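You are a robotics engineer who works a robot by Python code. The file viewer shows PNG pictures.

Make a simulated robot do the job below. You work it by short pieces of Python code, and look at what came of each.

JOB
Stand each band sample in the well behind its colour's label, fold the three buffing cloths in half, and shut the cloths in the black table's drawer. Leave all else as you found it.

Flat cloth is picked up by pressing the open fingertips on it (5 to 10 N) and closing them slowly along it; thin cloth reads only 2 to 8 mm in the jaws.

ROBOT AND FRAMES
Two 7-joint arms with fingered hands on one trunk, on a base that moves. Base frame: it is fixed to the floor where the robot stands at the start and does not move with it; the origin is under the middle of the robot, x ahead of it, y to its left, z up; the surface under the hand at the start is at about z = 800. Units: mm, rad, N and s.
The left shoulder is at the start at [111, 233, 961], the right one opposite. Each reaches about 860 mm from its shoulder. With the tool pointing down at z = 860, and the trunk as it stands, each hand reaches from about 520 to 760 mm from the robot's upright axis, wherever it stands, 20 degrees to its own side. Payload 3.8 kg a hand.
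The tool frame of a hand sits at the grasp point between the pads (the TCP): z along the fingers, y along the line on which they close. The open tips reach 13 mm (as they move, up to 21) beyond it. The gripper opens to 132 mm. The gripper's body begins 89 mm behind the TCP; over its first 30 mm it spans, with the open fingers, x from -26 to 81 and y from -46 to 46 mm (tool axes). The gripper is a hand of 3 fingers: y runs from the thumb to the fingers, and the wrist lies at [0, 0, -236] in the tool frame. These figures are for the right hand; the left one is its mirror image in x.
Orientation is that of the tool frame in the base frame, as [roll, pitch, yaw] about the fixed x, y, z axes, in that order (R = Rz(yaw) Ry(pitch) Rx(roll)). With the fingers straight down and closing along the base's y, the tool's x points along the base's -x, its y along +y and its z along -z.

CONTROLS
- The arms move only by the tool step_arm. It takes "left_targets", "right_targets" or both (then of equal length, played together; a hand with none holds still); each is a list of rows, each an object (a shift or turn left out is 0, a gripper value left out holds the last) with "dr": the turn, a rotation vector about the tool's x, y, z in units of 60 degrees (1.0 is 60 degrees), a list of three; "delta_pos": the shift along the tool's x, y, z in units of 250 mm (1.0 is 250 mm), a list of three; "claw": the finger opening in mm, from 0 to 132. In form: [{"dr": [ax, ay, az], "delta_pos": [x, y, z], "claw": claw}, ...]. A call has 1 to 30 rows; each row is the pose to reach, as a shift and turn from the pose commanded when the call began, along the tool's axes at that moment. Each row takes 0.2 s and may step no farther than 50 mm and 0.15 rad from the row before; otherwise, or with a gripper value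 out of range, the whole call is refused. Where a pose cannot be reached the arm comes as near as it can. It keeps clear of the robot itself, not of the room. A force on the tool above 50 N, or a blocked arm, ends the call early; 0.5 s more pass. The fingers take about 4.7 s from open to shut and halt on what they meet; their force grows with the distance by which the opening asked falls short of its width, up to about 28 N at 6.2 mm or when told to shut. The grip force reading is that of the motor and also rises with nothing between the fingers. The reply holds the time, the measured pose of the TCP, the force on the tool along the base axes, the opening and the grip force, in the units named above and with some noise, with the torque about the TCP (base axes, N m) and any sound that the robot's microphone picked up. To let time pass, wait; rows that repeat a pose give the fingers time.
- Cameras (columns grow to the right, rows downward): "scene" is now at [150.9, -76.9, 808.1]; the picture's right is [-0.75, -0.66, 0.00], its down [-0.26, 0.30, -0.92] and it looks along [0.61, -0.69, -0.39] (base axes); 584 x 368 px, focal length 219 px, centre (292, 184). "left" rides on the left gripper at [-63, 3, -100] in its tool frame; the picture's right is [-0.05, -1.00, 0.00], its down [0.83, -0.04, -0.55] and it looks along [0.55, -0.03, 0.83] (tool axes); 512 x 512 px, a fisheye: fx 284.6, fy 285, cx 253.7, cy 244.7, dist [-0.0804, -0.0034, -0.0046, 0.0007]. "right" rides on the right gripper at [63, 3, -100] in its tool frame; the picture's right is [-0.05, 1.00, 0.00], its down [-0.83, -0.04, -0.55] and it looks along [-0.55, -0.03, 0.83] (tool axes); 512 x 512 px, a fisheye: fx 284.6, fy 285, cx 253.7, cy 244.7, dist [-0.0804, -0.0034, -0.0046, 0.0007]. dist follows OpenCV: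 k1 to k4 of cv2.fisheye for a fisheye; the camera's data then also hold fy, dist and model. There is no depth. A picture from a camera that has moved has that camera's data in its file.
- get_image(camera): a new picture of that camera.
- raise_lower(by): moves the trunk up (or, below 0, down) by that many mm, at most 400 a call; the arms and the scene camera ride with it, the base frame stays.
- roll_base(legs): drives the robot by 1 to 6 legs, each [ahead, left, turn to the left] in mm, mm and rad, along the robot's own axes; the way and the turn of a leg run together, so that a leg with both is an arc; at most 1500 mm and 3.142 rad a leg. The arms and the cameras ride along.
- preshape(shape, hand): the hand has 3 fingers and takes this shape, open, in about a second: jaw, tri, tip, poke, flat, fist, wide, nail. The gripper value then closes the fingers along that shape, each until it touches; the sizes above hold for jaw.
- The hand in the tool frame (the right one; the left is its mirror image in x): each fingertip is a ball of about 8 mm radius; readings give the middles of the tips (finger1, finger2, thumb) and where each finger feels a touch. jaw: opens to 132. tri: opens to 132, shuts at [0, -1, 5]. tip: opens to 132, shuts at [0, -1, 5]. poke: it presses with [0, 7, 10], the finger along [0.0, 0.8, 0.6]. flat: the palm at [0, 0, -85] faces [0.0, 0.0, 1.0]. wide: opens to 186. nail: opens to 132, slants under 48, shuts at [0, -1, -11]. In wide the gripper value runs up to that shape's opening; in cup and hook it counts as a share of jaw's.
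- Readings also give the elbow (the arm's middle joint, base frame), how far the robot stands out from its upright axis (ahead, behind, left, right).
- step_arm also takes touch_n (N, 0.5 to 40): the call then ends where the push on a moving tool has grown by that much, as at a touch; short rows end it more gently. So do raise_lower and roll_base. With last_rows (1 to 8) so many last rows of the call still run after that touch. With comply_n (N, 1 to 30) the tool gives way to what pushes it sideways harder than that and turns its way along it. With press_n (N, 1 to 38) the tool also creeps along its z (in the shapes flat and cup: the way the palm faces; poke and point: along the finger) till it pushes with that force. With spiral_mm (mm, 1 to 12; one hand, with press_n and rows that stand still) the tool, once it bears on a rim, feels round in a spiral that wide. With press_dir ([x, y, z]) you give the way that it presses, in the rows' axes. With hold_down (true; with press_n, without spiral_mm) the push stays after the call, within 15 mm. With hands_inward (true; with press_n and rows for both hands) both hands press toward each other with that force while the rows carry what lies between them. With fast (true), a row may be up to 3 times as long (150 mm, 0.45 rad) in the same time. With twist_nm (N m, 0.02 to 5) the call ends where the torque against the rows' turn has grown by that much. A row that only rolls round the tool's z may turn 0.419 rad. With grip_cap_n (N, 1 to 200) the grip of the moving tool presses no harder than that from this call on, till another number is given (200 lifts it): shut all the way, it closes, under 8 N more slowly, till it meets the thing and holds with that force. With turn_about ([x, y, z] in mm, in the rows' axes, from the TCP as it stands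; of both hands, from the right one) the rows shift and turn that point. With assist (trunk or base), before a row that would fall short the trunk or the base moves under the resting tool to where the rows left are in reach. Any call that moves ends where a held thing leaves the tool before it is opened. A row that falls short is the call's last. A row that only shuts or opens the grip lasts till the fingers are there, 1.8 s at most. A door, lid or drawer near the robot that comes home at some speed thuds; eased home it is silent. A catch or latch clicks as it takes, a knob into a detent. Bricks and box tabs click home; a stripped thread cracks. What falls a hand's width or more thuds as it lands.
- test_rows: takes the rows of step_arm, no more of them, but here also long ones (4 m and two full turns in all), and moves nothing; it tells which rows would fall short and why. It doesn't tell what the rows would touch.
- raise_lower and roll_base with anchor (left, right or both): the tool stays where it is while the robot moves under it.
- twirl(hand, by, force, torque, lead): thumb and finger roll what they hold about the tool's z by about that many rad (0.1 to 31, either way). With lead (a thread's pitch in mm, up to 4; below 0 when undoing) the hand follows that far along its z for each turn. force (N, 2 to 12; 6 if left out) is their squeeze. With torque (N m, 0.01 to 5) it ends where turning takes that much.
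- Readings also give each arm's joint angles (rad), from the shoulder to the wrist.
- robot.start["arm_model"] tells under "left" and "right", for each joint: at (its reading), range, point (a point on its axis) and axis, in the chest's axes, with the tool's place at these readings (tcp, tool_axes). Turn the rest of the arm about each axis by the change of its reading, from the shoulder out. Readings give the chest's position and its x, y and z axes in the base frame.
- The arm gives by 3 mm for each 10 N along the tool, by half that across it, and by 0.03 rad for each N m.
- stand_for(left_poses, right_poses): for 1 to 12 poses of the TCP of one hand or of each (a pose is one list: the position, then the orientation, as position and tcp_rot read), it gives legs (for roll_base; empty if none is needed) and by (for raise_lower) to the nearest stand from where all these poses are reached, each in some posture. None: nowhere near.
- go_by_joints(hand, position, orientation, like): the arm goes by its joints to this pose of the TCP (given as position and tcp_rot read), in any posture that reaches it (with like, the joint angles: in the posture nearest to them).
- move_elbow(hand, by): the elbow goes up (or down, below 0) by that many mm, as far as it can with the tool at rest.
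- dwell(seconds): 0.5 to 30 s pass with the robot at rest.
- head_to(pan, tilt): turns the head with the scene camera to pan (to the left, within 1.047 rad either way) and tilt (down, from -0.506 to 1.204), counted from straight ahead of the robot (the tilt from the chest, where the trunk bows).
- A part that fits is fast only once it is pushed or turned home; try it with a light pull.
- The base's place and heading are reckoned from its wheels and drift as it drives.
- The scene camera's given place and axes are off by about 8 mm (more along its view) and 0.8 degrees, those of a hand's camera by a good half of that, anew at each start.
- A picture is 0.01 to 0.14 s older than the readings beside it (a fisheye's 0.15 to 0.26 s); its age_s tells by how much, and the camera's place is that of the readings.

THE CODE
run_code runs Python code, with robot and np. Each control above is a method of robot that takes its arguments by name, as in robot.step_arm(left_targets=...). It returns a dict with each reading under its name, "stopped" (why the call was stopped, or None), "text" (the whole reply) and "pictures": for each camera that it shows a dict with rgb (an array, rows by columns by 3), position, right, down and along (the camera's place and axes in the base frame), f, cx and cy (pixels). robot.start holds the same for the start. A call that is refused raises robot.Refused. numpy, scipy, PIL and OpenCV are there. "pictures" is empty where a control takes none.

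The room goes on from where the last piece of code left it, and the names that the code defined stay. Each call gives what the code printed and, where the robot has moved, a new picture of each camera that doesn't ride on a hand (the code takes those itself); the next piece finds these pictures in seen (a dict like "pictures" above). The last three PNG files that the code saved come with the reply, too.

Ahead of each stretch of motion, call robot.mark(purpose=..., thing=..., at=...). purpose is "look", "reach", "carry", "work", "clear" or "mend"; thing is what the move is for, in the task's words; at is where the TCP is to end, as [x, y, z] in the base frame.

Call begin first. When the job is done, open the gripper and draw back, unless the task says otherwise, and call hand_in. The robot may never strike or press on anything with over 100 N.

Request:
begin()

```text
The code runs in /workdir/runs/start0.
time: 0.0
left_position: [438.5, -42.9, 853.4]
left_tcp_rot: [-3.142, 0.0, -3.138]
left_contact_force: [0.0, 0.0, 0.0]
left_moment: [0.0, 0.0, 0.0]
left_grip_width: 131.8
left_grasp_force: 0.0
left_shape: jaw
left_fingertips: [[-12.1, 74.7, 5.0], [11.6, 74.3, 5.1], [0.2, -74.6, 4.0]]
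left_joint angles: [2.375, 0.674, -1.218, 1.735, -1.304, 1.705, 0.052]
left_elbow: [424.0, 252.0, 1042.1]
right_position: [355.2, -438.7, 843.5]
right_tcp_rot: [-3.138, -0.004, -3.141]
right_contact_force: [0.0, 0.0, 0.0]
right_moment: [0.0, 0.0, 0.0]
right_grip_width: 131.8
right_grasp_force: 0.1
right_shape: jaw
right_fingertips: [[11.6, 73.9, 4.2], [-11.0, 74.0, 5.1], [-0.1, -75.6, 3.9]]
right_joint angles: [-0.819, 1.649, 1.684, 2.073, -1.251, 1.709, 2.075]
right_elbow: [85.1, -555.0, 1031.2]
trunk travel left (down, up): [-248.0, 234.0]
robot x, y, heading: [2.1, 2.8, -0.002]
stands out: [520.0, 300.0, 320.0, 630.0]
chest position: [64.2, -0.1, 953.2]
chest axes: [[0.8146, 0.0, -0.58], [0.0, 1.0, 0.0], [0.58, 0.0, 0.8146]]
head pan, tilt: [-0.852, 0.405]
at 0 s; pictures: scene
```

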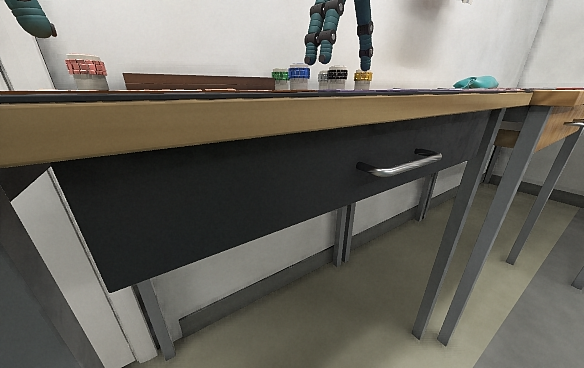

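```python
from PIL import Image
import json, cv2
print(robot.start.keys())
print(robot.start['text'])
print(json.dumps(robot.start['arm_model'], default=str))
def grab(cam, name=None, scale=2):
    r = robot.get_image(camera=cam)
    p = r['pictures'][cam]
    im = Image.fromarray(p['rgb'])
    if name:
        im.resize((im.width*scale, im.height*scale), Image.LANCZOS).save(name)
    return p
pl = grab('left','l0.png'); pr = grab('right','r0.png'); ps = grab('scene','s0.png')
for p in (pl,pr,ps):
    print({k:v for k,v in p.items() if k!='rgb'})
```

```text
dict_keys(['stopped', 'text', 'time', 'left_position', 'left_tcp_rot', 'left_contact_force', 'left_moment', 'left_grip_width', 'left_grasp_force', 'left_shape', 'left_fingertips', 'left_joint angles', 'left_elbow', 'right_position', 'right_tcp_rot', 'right_contact_force', 'right_moment', 'right_grip_width', 'right_grasp_force', 'right_shape', 'right_fingertips', 'right_joint angles', 'right_elbow', 'trunk travel left (down, up)', 'robot x, y, heading', 'stands out', 'chest position', 'chest axes', 'head pan, tilt', 'pictures', 'arm_model'])
time: 0.0
left_position: [438.5, -42.9, 853.4]
left_tcp_rot: [-3.142, 0.0, -3.138]
left_contact_force: [0.0, 0.0, 0.0]
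left_moment: [0.0, 0.0, 0.0]
left_grip_width: 131.8
left_grasp_force: 0.0
left_shape: jaw
left_fingertips: [[-12.1, 74.7, 5.0], [11.6, 74.3, 5.1], [0.2, -74.6, 4.0]]
left_joint angles: [2.375, 0.674, -1.218, 1.735, -1.304, 1.705, 0.052]
left_elbow: [424.0, 252.0, 1042.1]
right_position: [355.2, -438.7, 843.5]
right_tcp_rot: [-3.138, -0.004, -3.141]
right_contact_force: [0.0, 0.0, 0.0]
right_moment: [0.0, 0.0, 0.0]
right_grip_width: 131.8
right_grasp_force: 0.1
right_shape: jaw
right_fingertips: [[11.6, 73.9, 4.2], [-11.0, 74.0, 5.1], [-0.1, -75.6, 3.9]]
right_joint angles: [-0.819, 1.649, 1.684, 2.073, -1.251, 1.709, 2.075]
right_elbow: [85.1, -555.0, 1031.2]
trunk travel left (down, up): [-248.0, 234.0]
robot x, y, heading: [2.1, 2.8, -0.002]
stands out: [520.0, 300.0, 320.0, 630.0]
chest position: [64.2, -0.1, 953.2]
chest axes: [[0.8146, 0.0, -0.58], [0.0, 1.0, 0.0], [0.58, 0.0, 0.8146]]
head pan, tilt: [-0.852, 0.405]
{"left": {"at": [2.37609, 0.67352, -1.21876, 1.73433, -1.30428, 1.70466, 0.05219], "range": [[-1.15192, 2.96706], [-0.40143, 2.56563], [-2.56563, 2.56563], [0.03491, 2.51327], [-2.86234, 2.86234], [-2.00713, 2.00713], [-3.00197, 3.00197]], "point": [[20.0, 173.9, 0.0], [34.1, 232.5, 33.5], [96.5, 247.1, 106.0], [241.8, 252.0, 281.2], [249.5, 157.4, 311.7], [226.0, -42.9, 328.2], [257.9, -42.9, 283.4]], "axis": [[0.0, -0.9553, -0.2955], [-0.721, -0.2048, 0.662], [-0.6451, -0.1501, -0.7492], [0.764, -0.1413, -0.6296], [0.1161, 0.9899, -0.0812], [0.8135, -0.0479, 0.5796], [-0.5803, 0.0, 0.8144]], "slides": [false, false, false, false, false, false, false], "tcp": [363.2, -42.9, 135.7], "tool_axes": [[-0.8144, -0.0042, -0.5803], [-0.0034, 1.0, -0.0024], [0.5803, 0.0, -0.8144]]}, "right": {"at": [-0.81908, 1.64951, 1.68389, 2.07275, -1.25123, 1.70833, 2.07555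], "range": [[-1.15192, 2.96706], [-0.40143, 2.56563], [-2.56563, 2.56563], [0.03491, 2.51327], [-2.86234, 2.86234], [-2.00713, 2.00713], [-3.00197, 3.00197]], "point": [[20.0, -173.9, 0.0], [5.1, -241.0, 6.2], [-10.4, -335.4, 20.2], [-27.9, -555.4, 75.9], [36.9, -534.9, 148.8], [164.5, -437.7, 272.3], [196.2, -438.0, 227.3]], "axis": [[0.0, -0.9553, 0.2955], [-0.6828, 0.2159, 0.6979], [-0.1603, -0.9763, 0.1451], [-0.7589, 0.216, 0.6143], [0.6304, 0.48, 0.61], [-0.3933, 0.875, -0.2821], [0.5765, -0.0043, -0.8171]], "slides": [false, false, false, false, false, false, false], "tcp": [300.8, -438.7, 79.2], "tool_axes": [[-0.8171, -0.0005, -0.5765], [0.0021, 1.0, -0.0038], [0.5765, -0.0043, -0.8171]]}}
{'position': array([501.2, -40.1, 952.4]), 'right': array([ 5.610e-02, -9.984e-01,  1.000e-04]), 'down': array([-0.8312, -0.0466,  0.554 ]), 'along': array([-0.5531, -0.0312, -0.8326]), 'f': 284.6, 'cx': 253.7, 'cy': 244.7, 'fy': 285.0, 'dist': array([-0.0804, -0.0034, -0.0046,  0.0007]), 'model': 'fisheye', 'age_s': 0.231}
{'position': array([ 292.6, -434.8,  944.9]), 'right': array([ 0.0514,  0.9987, -0.0045]), 'down': array([ 0.8326, -0.0404,  0.5525]), 'along': array([ 0.5515, -0.0321, -0.8335]), 'f': 284.6, 'cx': 253.7, 'cy': 244.7, 'fy': 285.0, 'dist': array([-0.0804, -0.0034, -0.0046,  0.0007]), 'model': 'fisheye', 'age_s': 0.183}
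{'position': array([150.9, -76.9, 808.1]), 'right': array([-0.752 , -0.6591,  0.    ]), 'down': array([-0.2594,  0.296 , -0.9193]), 'along': array([ 0.6059, -0.6913, -0.3936]), 'f': 219.1, 'cx': 292.0, 'cy': 184.0, 'age_s': 0.013}
at 0 s; pictures: l0.png, r0.png, s0.png
```

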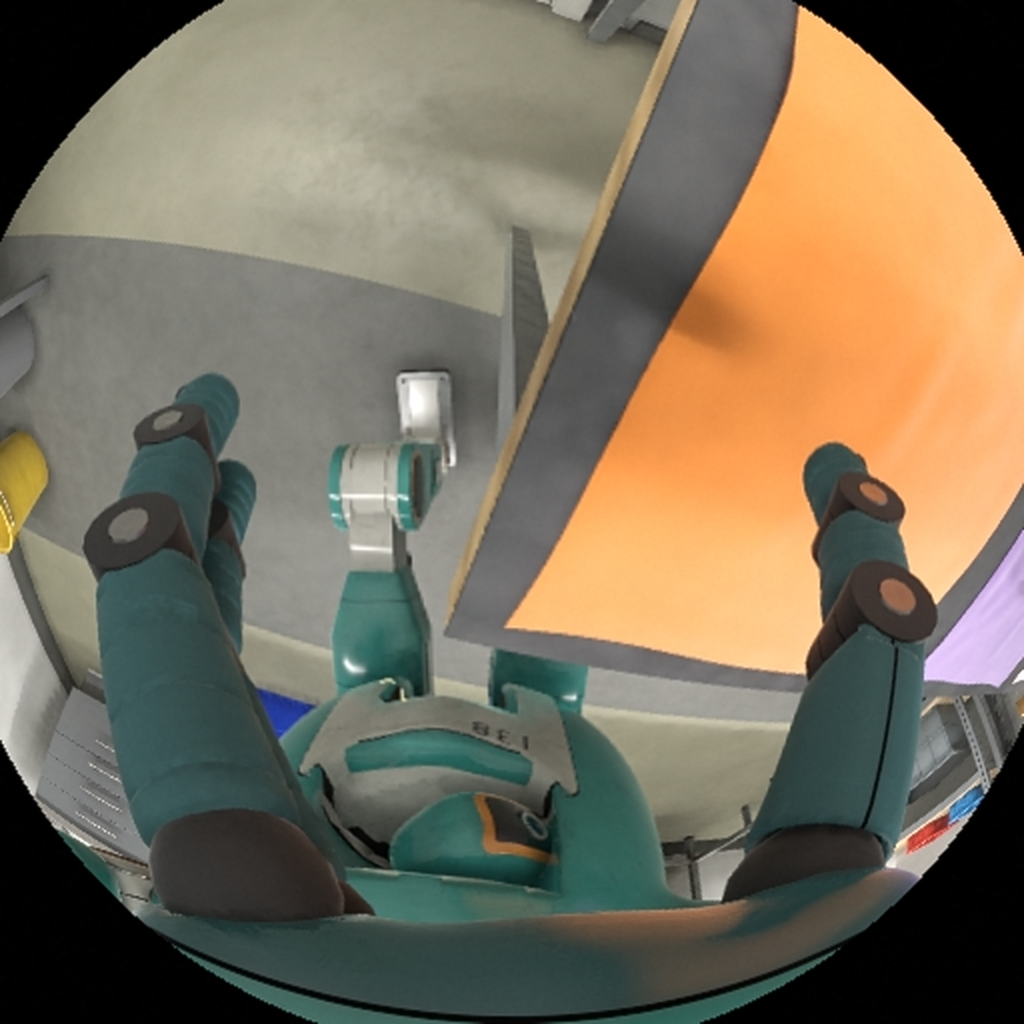

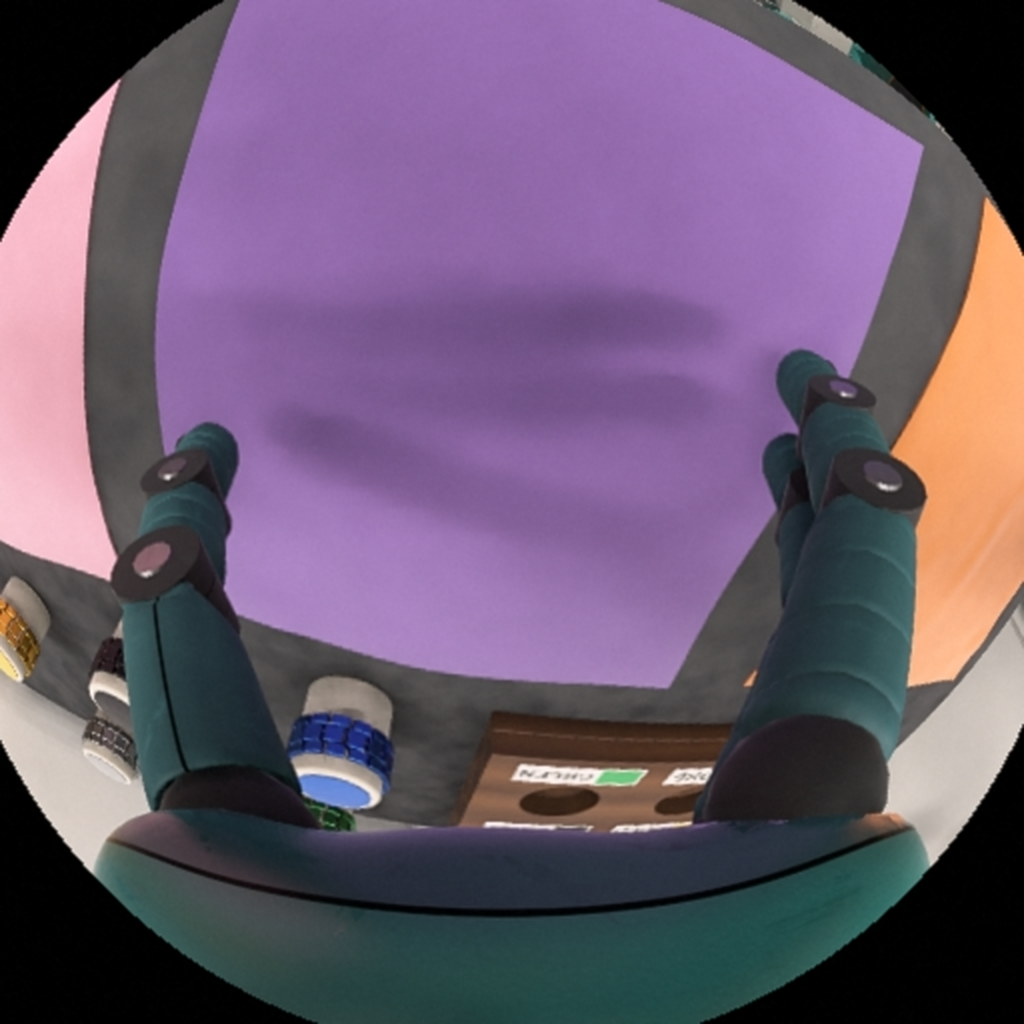

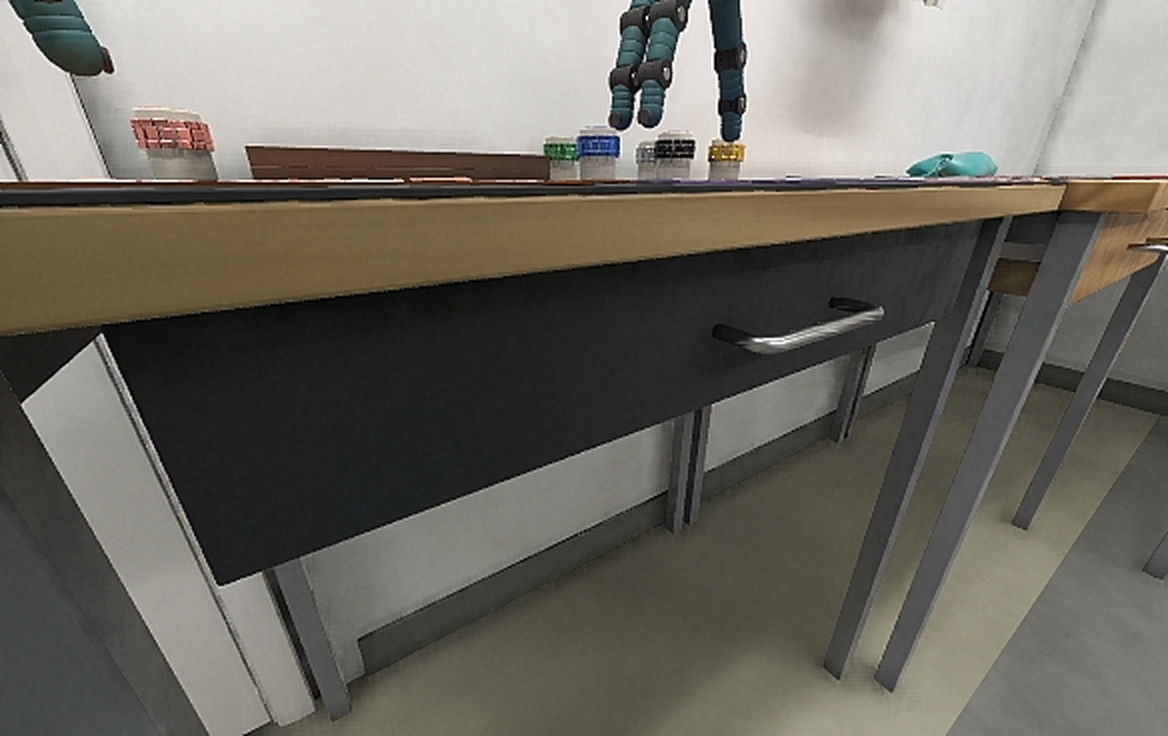

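```python
from scipy.spatial.transform import Rotation as Rot
from PIL import ImageDraw
np.set_printoptions(precision=3, suppress=True, linewidth=160)
def proj(p, X):
    X = np.asarray(X, float); d = X - p['position']
    x = d@p['right']; y = d@p['down']; z = d@p['along']
    if p.get('model')=='fisheye':
        r = np.hypot(x,y); th = np.arctan2(r,z); k = p['dist']
        thd = th*(1+k[0]*th**2+k[1]*th**4+k[2]*th**6+k[3]*th**8)
        s = thd/np.maximum(r,1e-9)
        u = p['f']*x*s+p['cx']; v = p['fy']*y*s+p['cy']
        bad = th>1.25
    else:
        zz = np.where(z>1e-6,z,1e-6)
        u = p['f']*x/zz+p['cx']; v = p['f']*y/zz+p['cy']; bad = z<=1e-6
    u = np.where(bad,-1e4,u); v = np.where(bad,-1e4,v)
    return np.stack([u,v],-1)
def ray(p,u,v):
    if p.get('model')=='fisheye':
        a=(u-p['cx'])/p['f']; b=(v-p['cy'])/p['fy']; thd=np.hypot(a,b); th=thd; k=p['dist']
        for _ in range(30):
            f=th*(1+k[0]*th**2+k[1]*th**4+k[2]*th**6+k[3]*th**8)-thd
            df=1+3*k[0]*th**2+5*k[1]*th**4+7*k[2]*th**6+9*k[3]*th**8
            th-=f/df
        s=np.sin(th)/max(thd,1e-9)
        d=a*s*p['right']+b*s*p['down']+np.cos(th)*p['along']
    else:
        d=(u-p['cx'])/p['f']*p['right']+(v-p['cy'])/p['f']*p['down']+p['along']
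    return d/np.linalg.norm(d)
def onz(p,u,v,z=800):
    d=ray(p,u,v); t=(z-p['position'][2])/d[2]; return p['position']+t*d
def tri(obs):
    A=np.zeros((3,3)); b=np.zeros(3)
    for p,u,v in obs:
        d=ray(p,u,v); M=np.eye(3)-np.outer(d,d); A+=M; b+=M@p['position']
    X=np.linalg.solve(A,b)
    res=[float(np.linalg.norm((np.eye(3)-np.outer(ray(p,u,v),ray(p,u,v)))@(X-p['position']))) for p,u,v in obs]
    return X,res
def ortho(p, xr, yr, z=800, res=1.0, grid=50, frame=None):
    # picture: up = +x, left = +y
    xs=np.arange(xr[1],xr[0],-res); ys=np.arange(yr[1],yr[0],-res)
    Xg,Yg=np.meshgrid(xs,ys,indexing='ij')
    P=np.stack([Xg,Yg,np.full_like(Xg,z)],-1)
    if frame is not None: P=frame(P)
    uv=proj(p,P).astype(np.float32)
    im=cv2.remap(p['rgb'],uv[...,0],uv[...,1],cv2.INTER_CUBIC,borderValue=(0,0,0))
    im=Image.fromarray(im)
    if grid:
        dr=ImageDraw.Draw(im,'RGBA')
        for x in np.arange(np.ceil(xr[0]/grid)*grid,xr[1],grid):
            r=(xr[1]-x)/res; dr.line([(0,r),(im.width,r)],fill=(255,255,255,70)); dr.text((2,r),str(int(x)),fill=(255,255,0,255))
        for y in np.arange(np.ceil(yr[0]/grid)*grid,yr[1],grid):
            c=(yr[1]-y)/res; dr.line([(c,0),(c,im.height)],fill=(255,255,255,70)); dr.text((c+2,2),str(int(y)),fill=(255,255,0,255))
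    return im
ortho(pl,(0,900),(-900,200)).save('ol.png'); ortho(pr,(0,900),(-900,200)).save('or.png')
```

```text
at 0 s; pictures: ol.png, or.png
```

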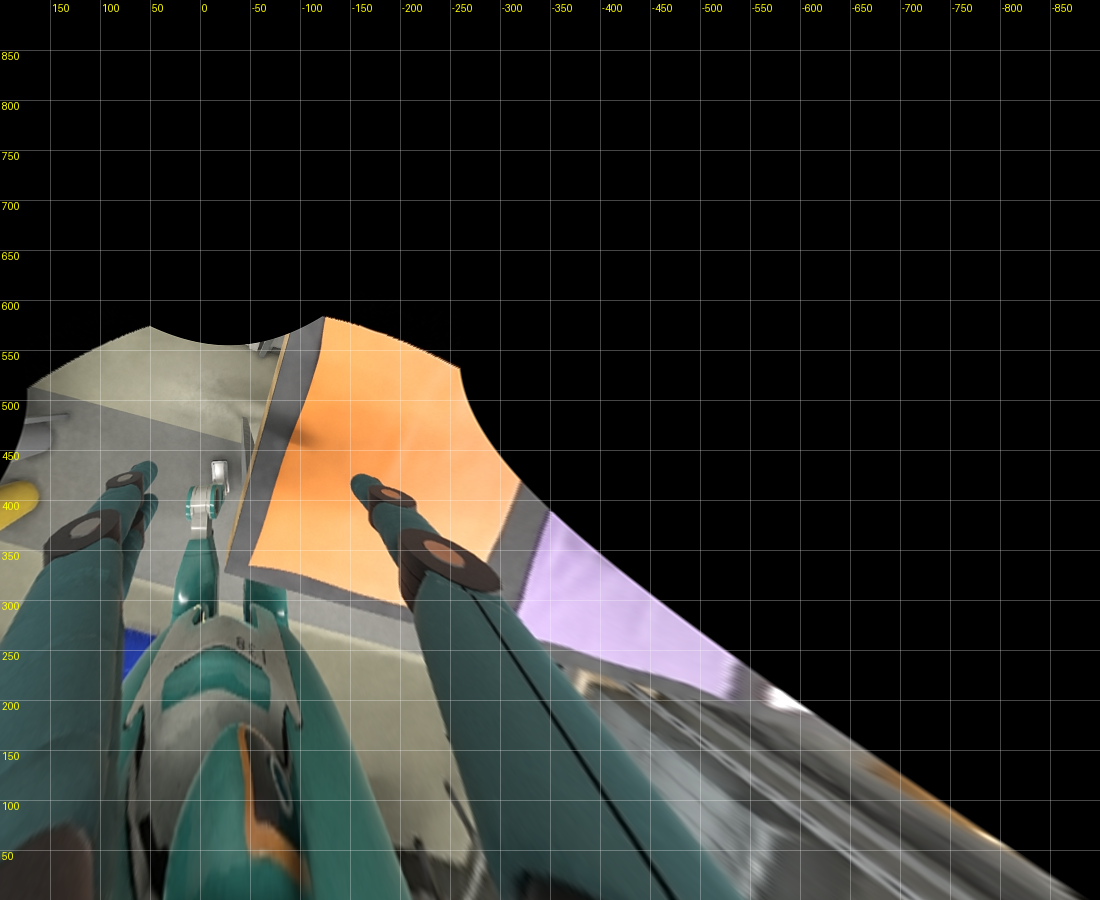

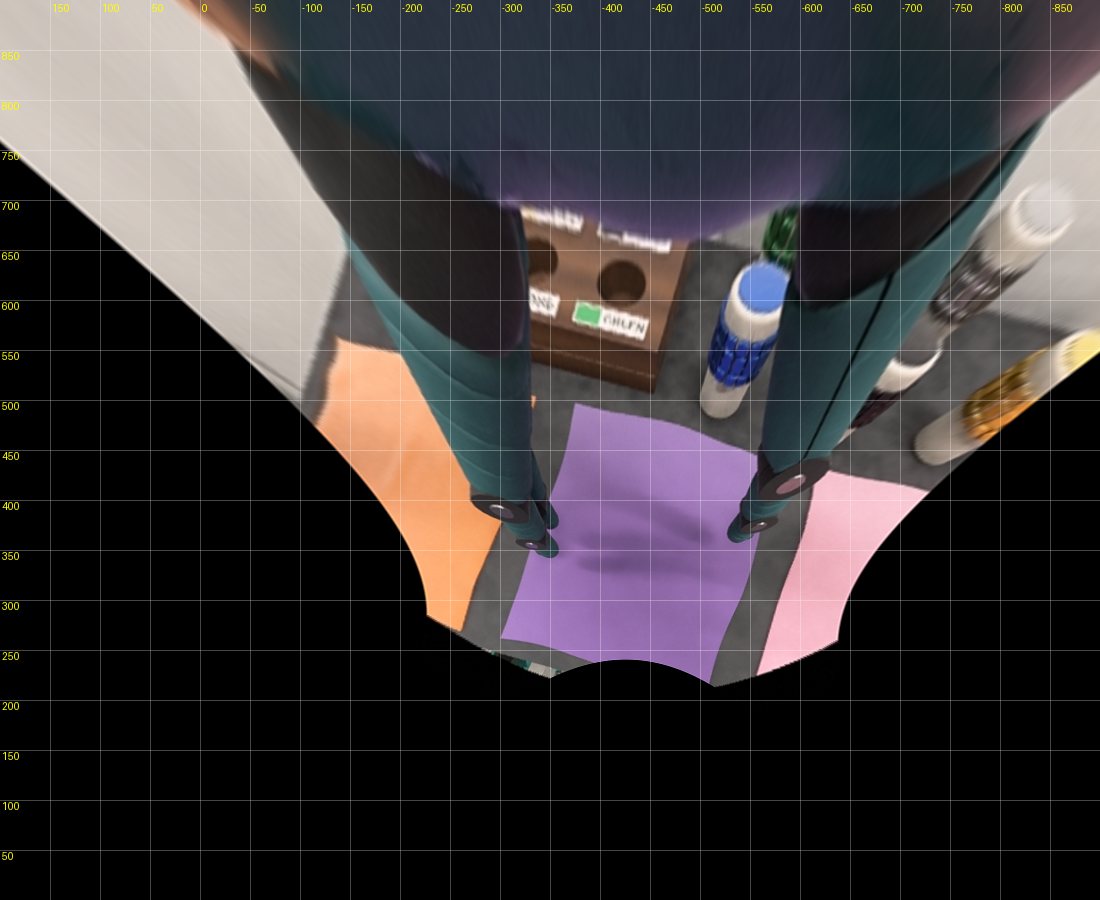

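```python
robot.mark(purpose="look", thing="the black table's top", at=[355,-439,1070])
r = robot.raise_lower(by=230)
print(r['text'])
pl1 = grab('left','l1.png'); pr1 = grab('right','r1.png'); ps1 = grab('scene','s1.png')
print({k:v for k,v in ps1.items() if k!='rgb'})
```

```text
time: 3.4
left_position: [439.5, -43.3, 1080.8]
left_tcp_rot: [3.138, -0.004, -3.138]
left_contact_force: [0.3, -0.1, 0.1]
left_moment: [0.01, 0.05, 0.01]
left_grip_width: 131.8
left_grasp_force: 0.2
left_shape: jaw
left_fingertips: [[-12.1, 74.7, 5.0], [11.6, 74.3, 5.1], [0.2, -74.6, 4.0]]
left_joint angles: [1.894, 0.496, -1.21, 1.412, -1.365, 1.703, -0.229]
left_elbow: [344.0, 236.1, 1272.9]
right_position: [355.8, -439.3, 1071.7]
right_tcp_rot: [-3.138, -0.007, 3.14]
right_contact_force: [-0.2, -0.1, -0.3]
right_moment: [0.02, -0.03, 0.01]
right_grip_width: 131.8
right_grasp_force: 0.1
right_shape: jaw
right_fingertips: [[11.6, 73.9, 4.2], [-11.0, 74.0, 5.1], [-0.1, -75.6, 3.9]]
right_joint angles: [-0.278, 2.08, 0.466, 1.826, -1.1, 1.463, 1.941]
right_elbow: [70.2, -520.9, 1329.9]
trunk travel left (down, up): [-478.0, 4.0]
robot x, y, heading: [2.2, 2.8, -0.002]
stands out: [530.0, 280.0, 310.0, 600.0]
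chest position: [-13.2, -0.4, 1180.4]
chest axes: [[0.9897, 0.0001, -0.143], [-0.0001, 1.0, 0.0002], [0.143, -0.0002, 0.9897]]
head pan, tilt: [-0.852, 0.405]
{'position': array([ 176.2,  -77.1, 1069.3]), 'right': array([-0.752, -0.659,  0.   ]), 'down': array([-0.26 ,  0.296, -0.919]), 'along': array([ 0.606, -0.691, -0.394]), 'f': 219.1, 'cx': 292.0, 'cy': 184.0, 'age_s': 0.023}
at 3 s; pictures: scene, l1.png, r1.png, s1.png
```

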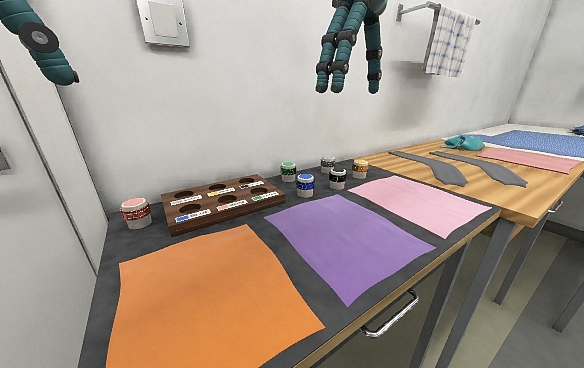

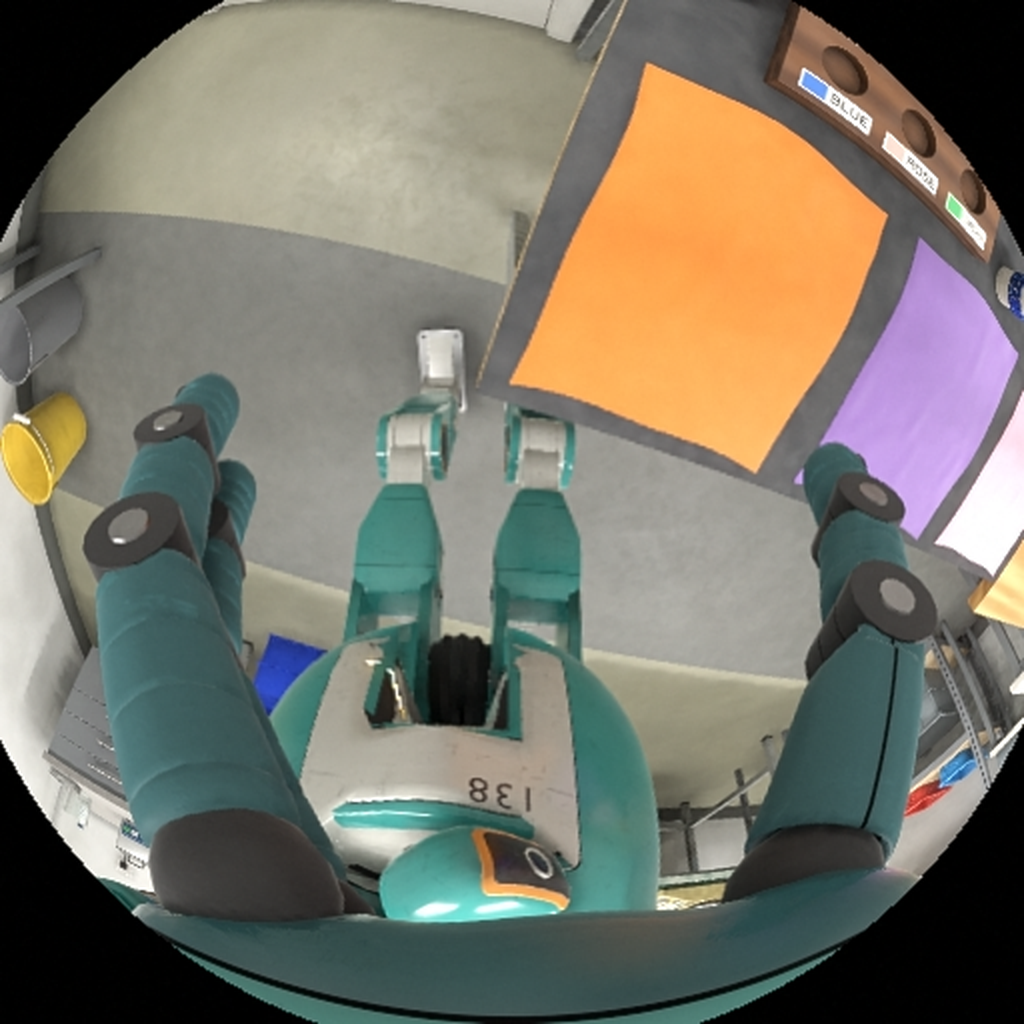

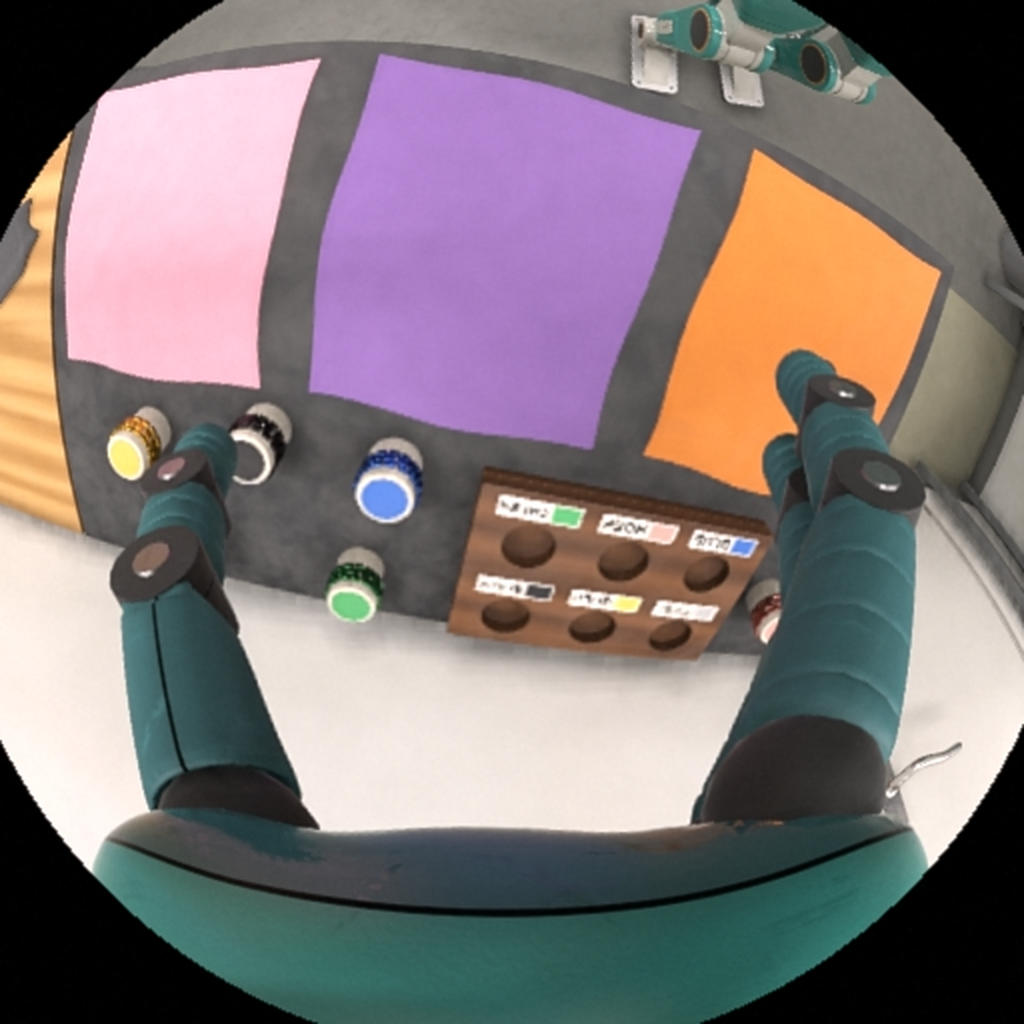

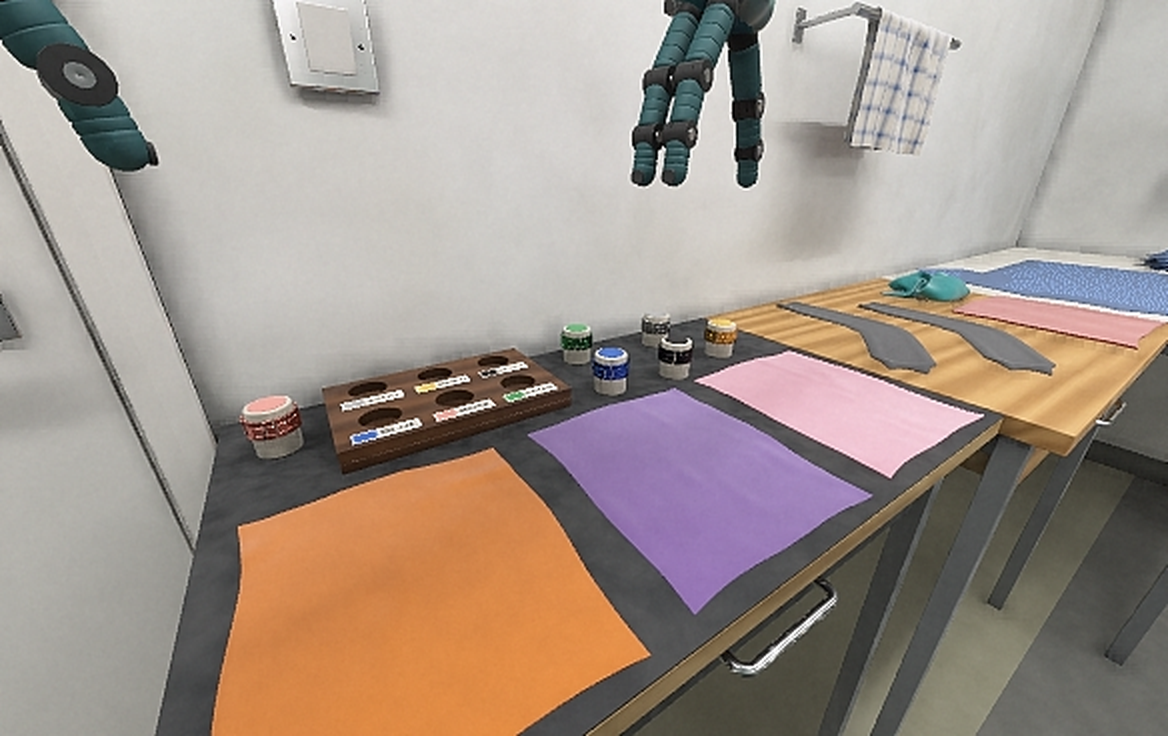

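```python
ortho(pl1,(50,800),(-950,50),res=0.8).save('ol.png'); ortho(pr1,(50,800),(-950,50),res=0.8).save('or.png'); ortho(ps1,(50,800),(-950,50),res=0.8).save('os.png')
```

```text
at 3 s; pictures: ol.png, or.png, os.png
```

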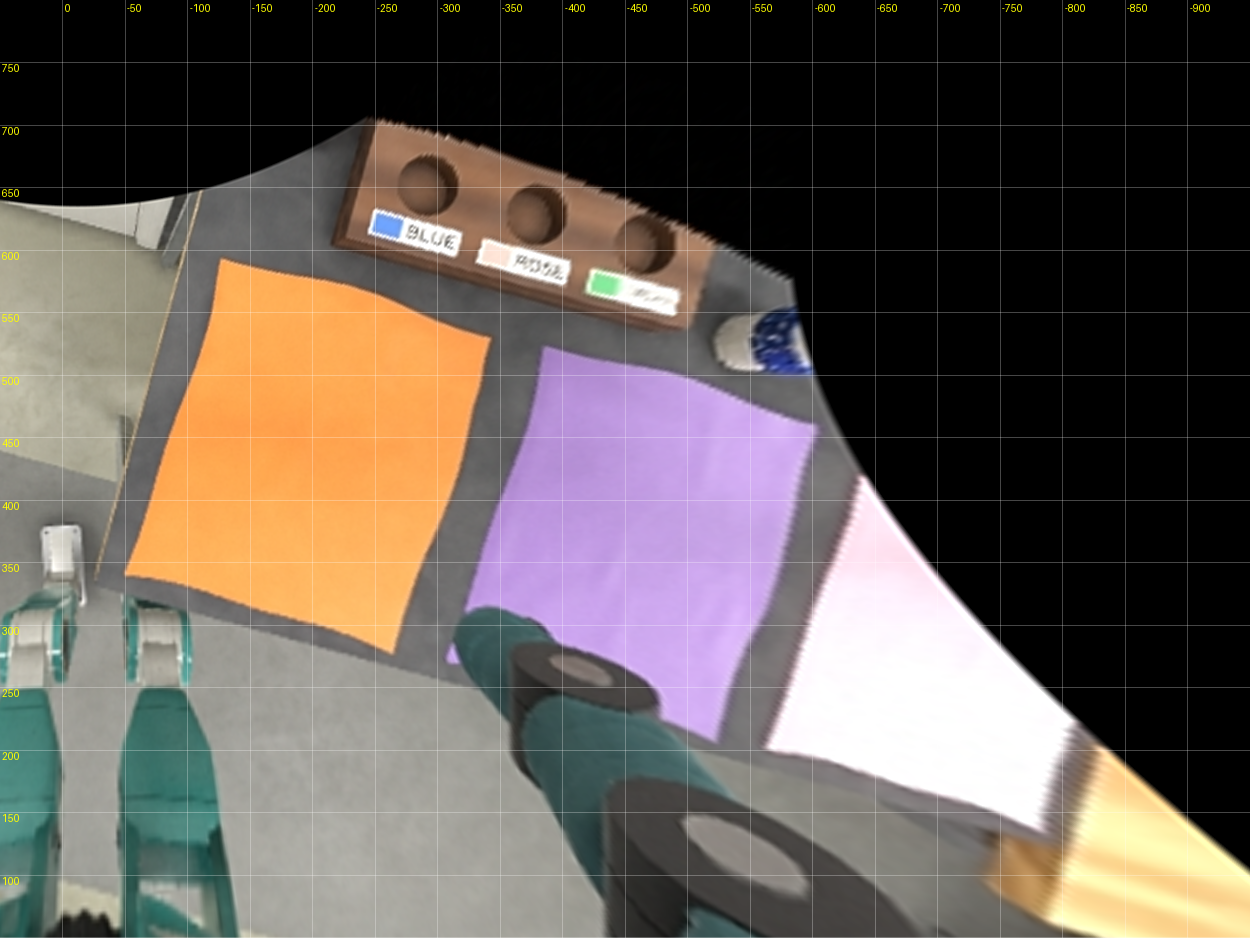

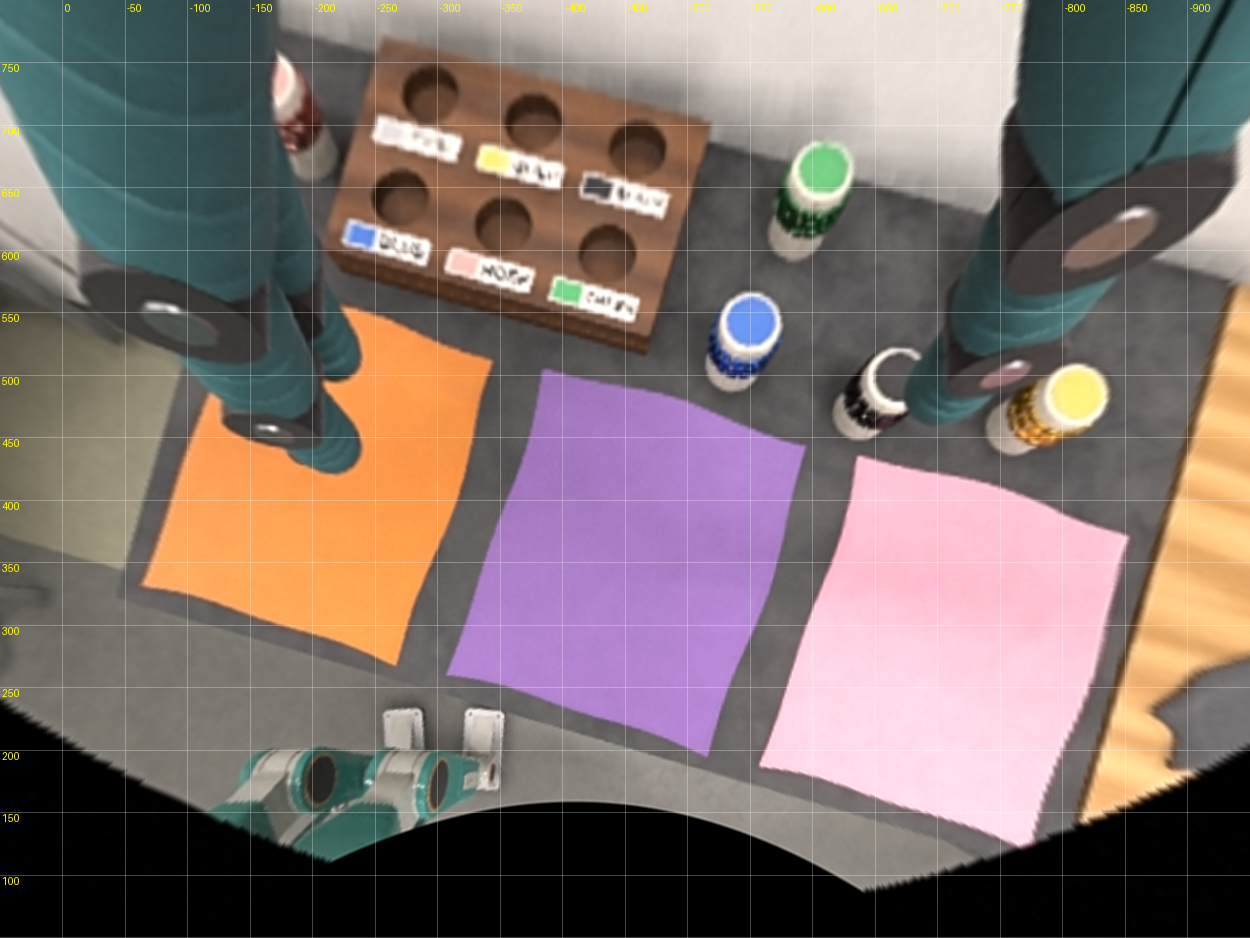

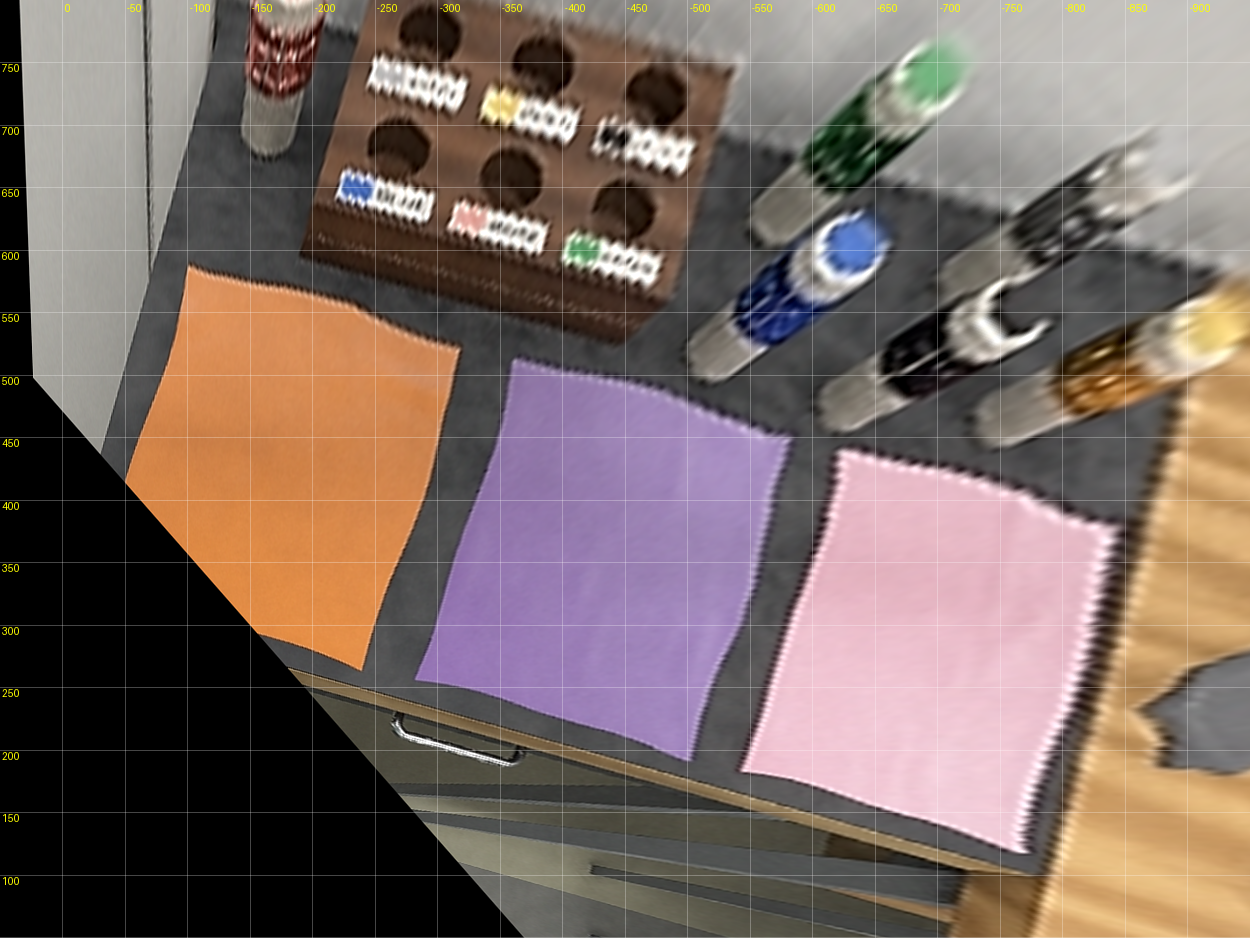

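```python
def crop(p, box, s=6, name=None, grid=10, marks=None):
    x0,y0,x1,y1=box
    im=Image.fromarray(p['rgb']).crop(box).resize(((x1-x0)*s,(y1-y0)*s),Image.BICUBIC)
    dr=ImageDraw.Draw(im,'RGBA')
    if grid:
        for x in range(int(np.ceil(x0/grid)*grid),x1,grid):
            c=(x-x0+0.5)*s; dr.line([(c,0),(c,8)],fill=(255,0,0,255)); dr.text((c+2,8),str(x),fill=(255,0,0,255))
        for y in range(int(np.ceil(y0/grid)*grid),y1,grid):
            c=(y-y0+0.5)*s; dr.line([(0,c),(8,c)],fill=(255,0,0,255)); dr.text((10,c-4),str(y),fill=(255,0,0,255))
    if marks is not None:
        for u,v in marks:
            c=(u-x0+0.5)*s; r=(v-y0+0.5)*s; dr.ellipse([c-1.5,r-1.5,c+1.5,r+1.5],fill=(255,0,255,255))
    if name: im.save(name)
    return im
crop(ps1,(110,140,390,250),5,'a.png'); crop(pr1,(40,190,400,340),4,'b.png'); crop(ps,(250,40,520,200),5,'c.png')
```

```text
at 3 s; pictures: a.png, b.png, c.png
```

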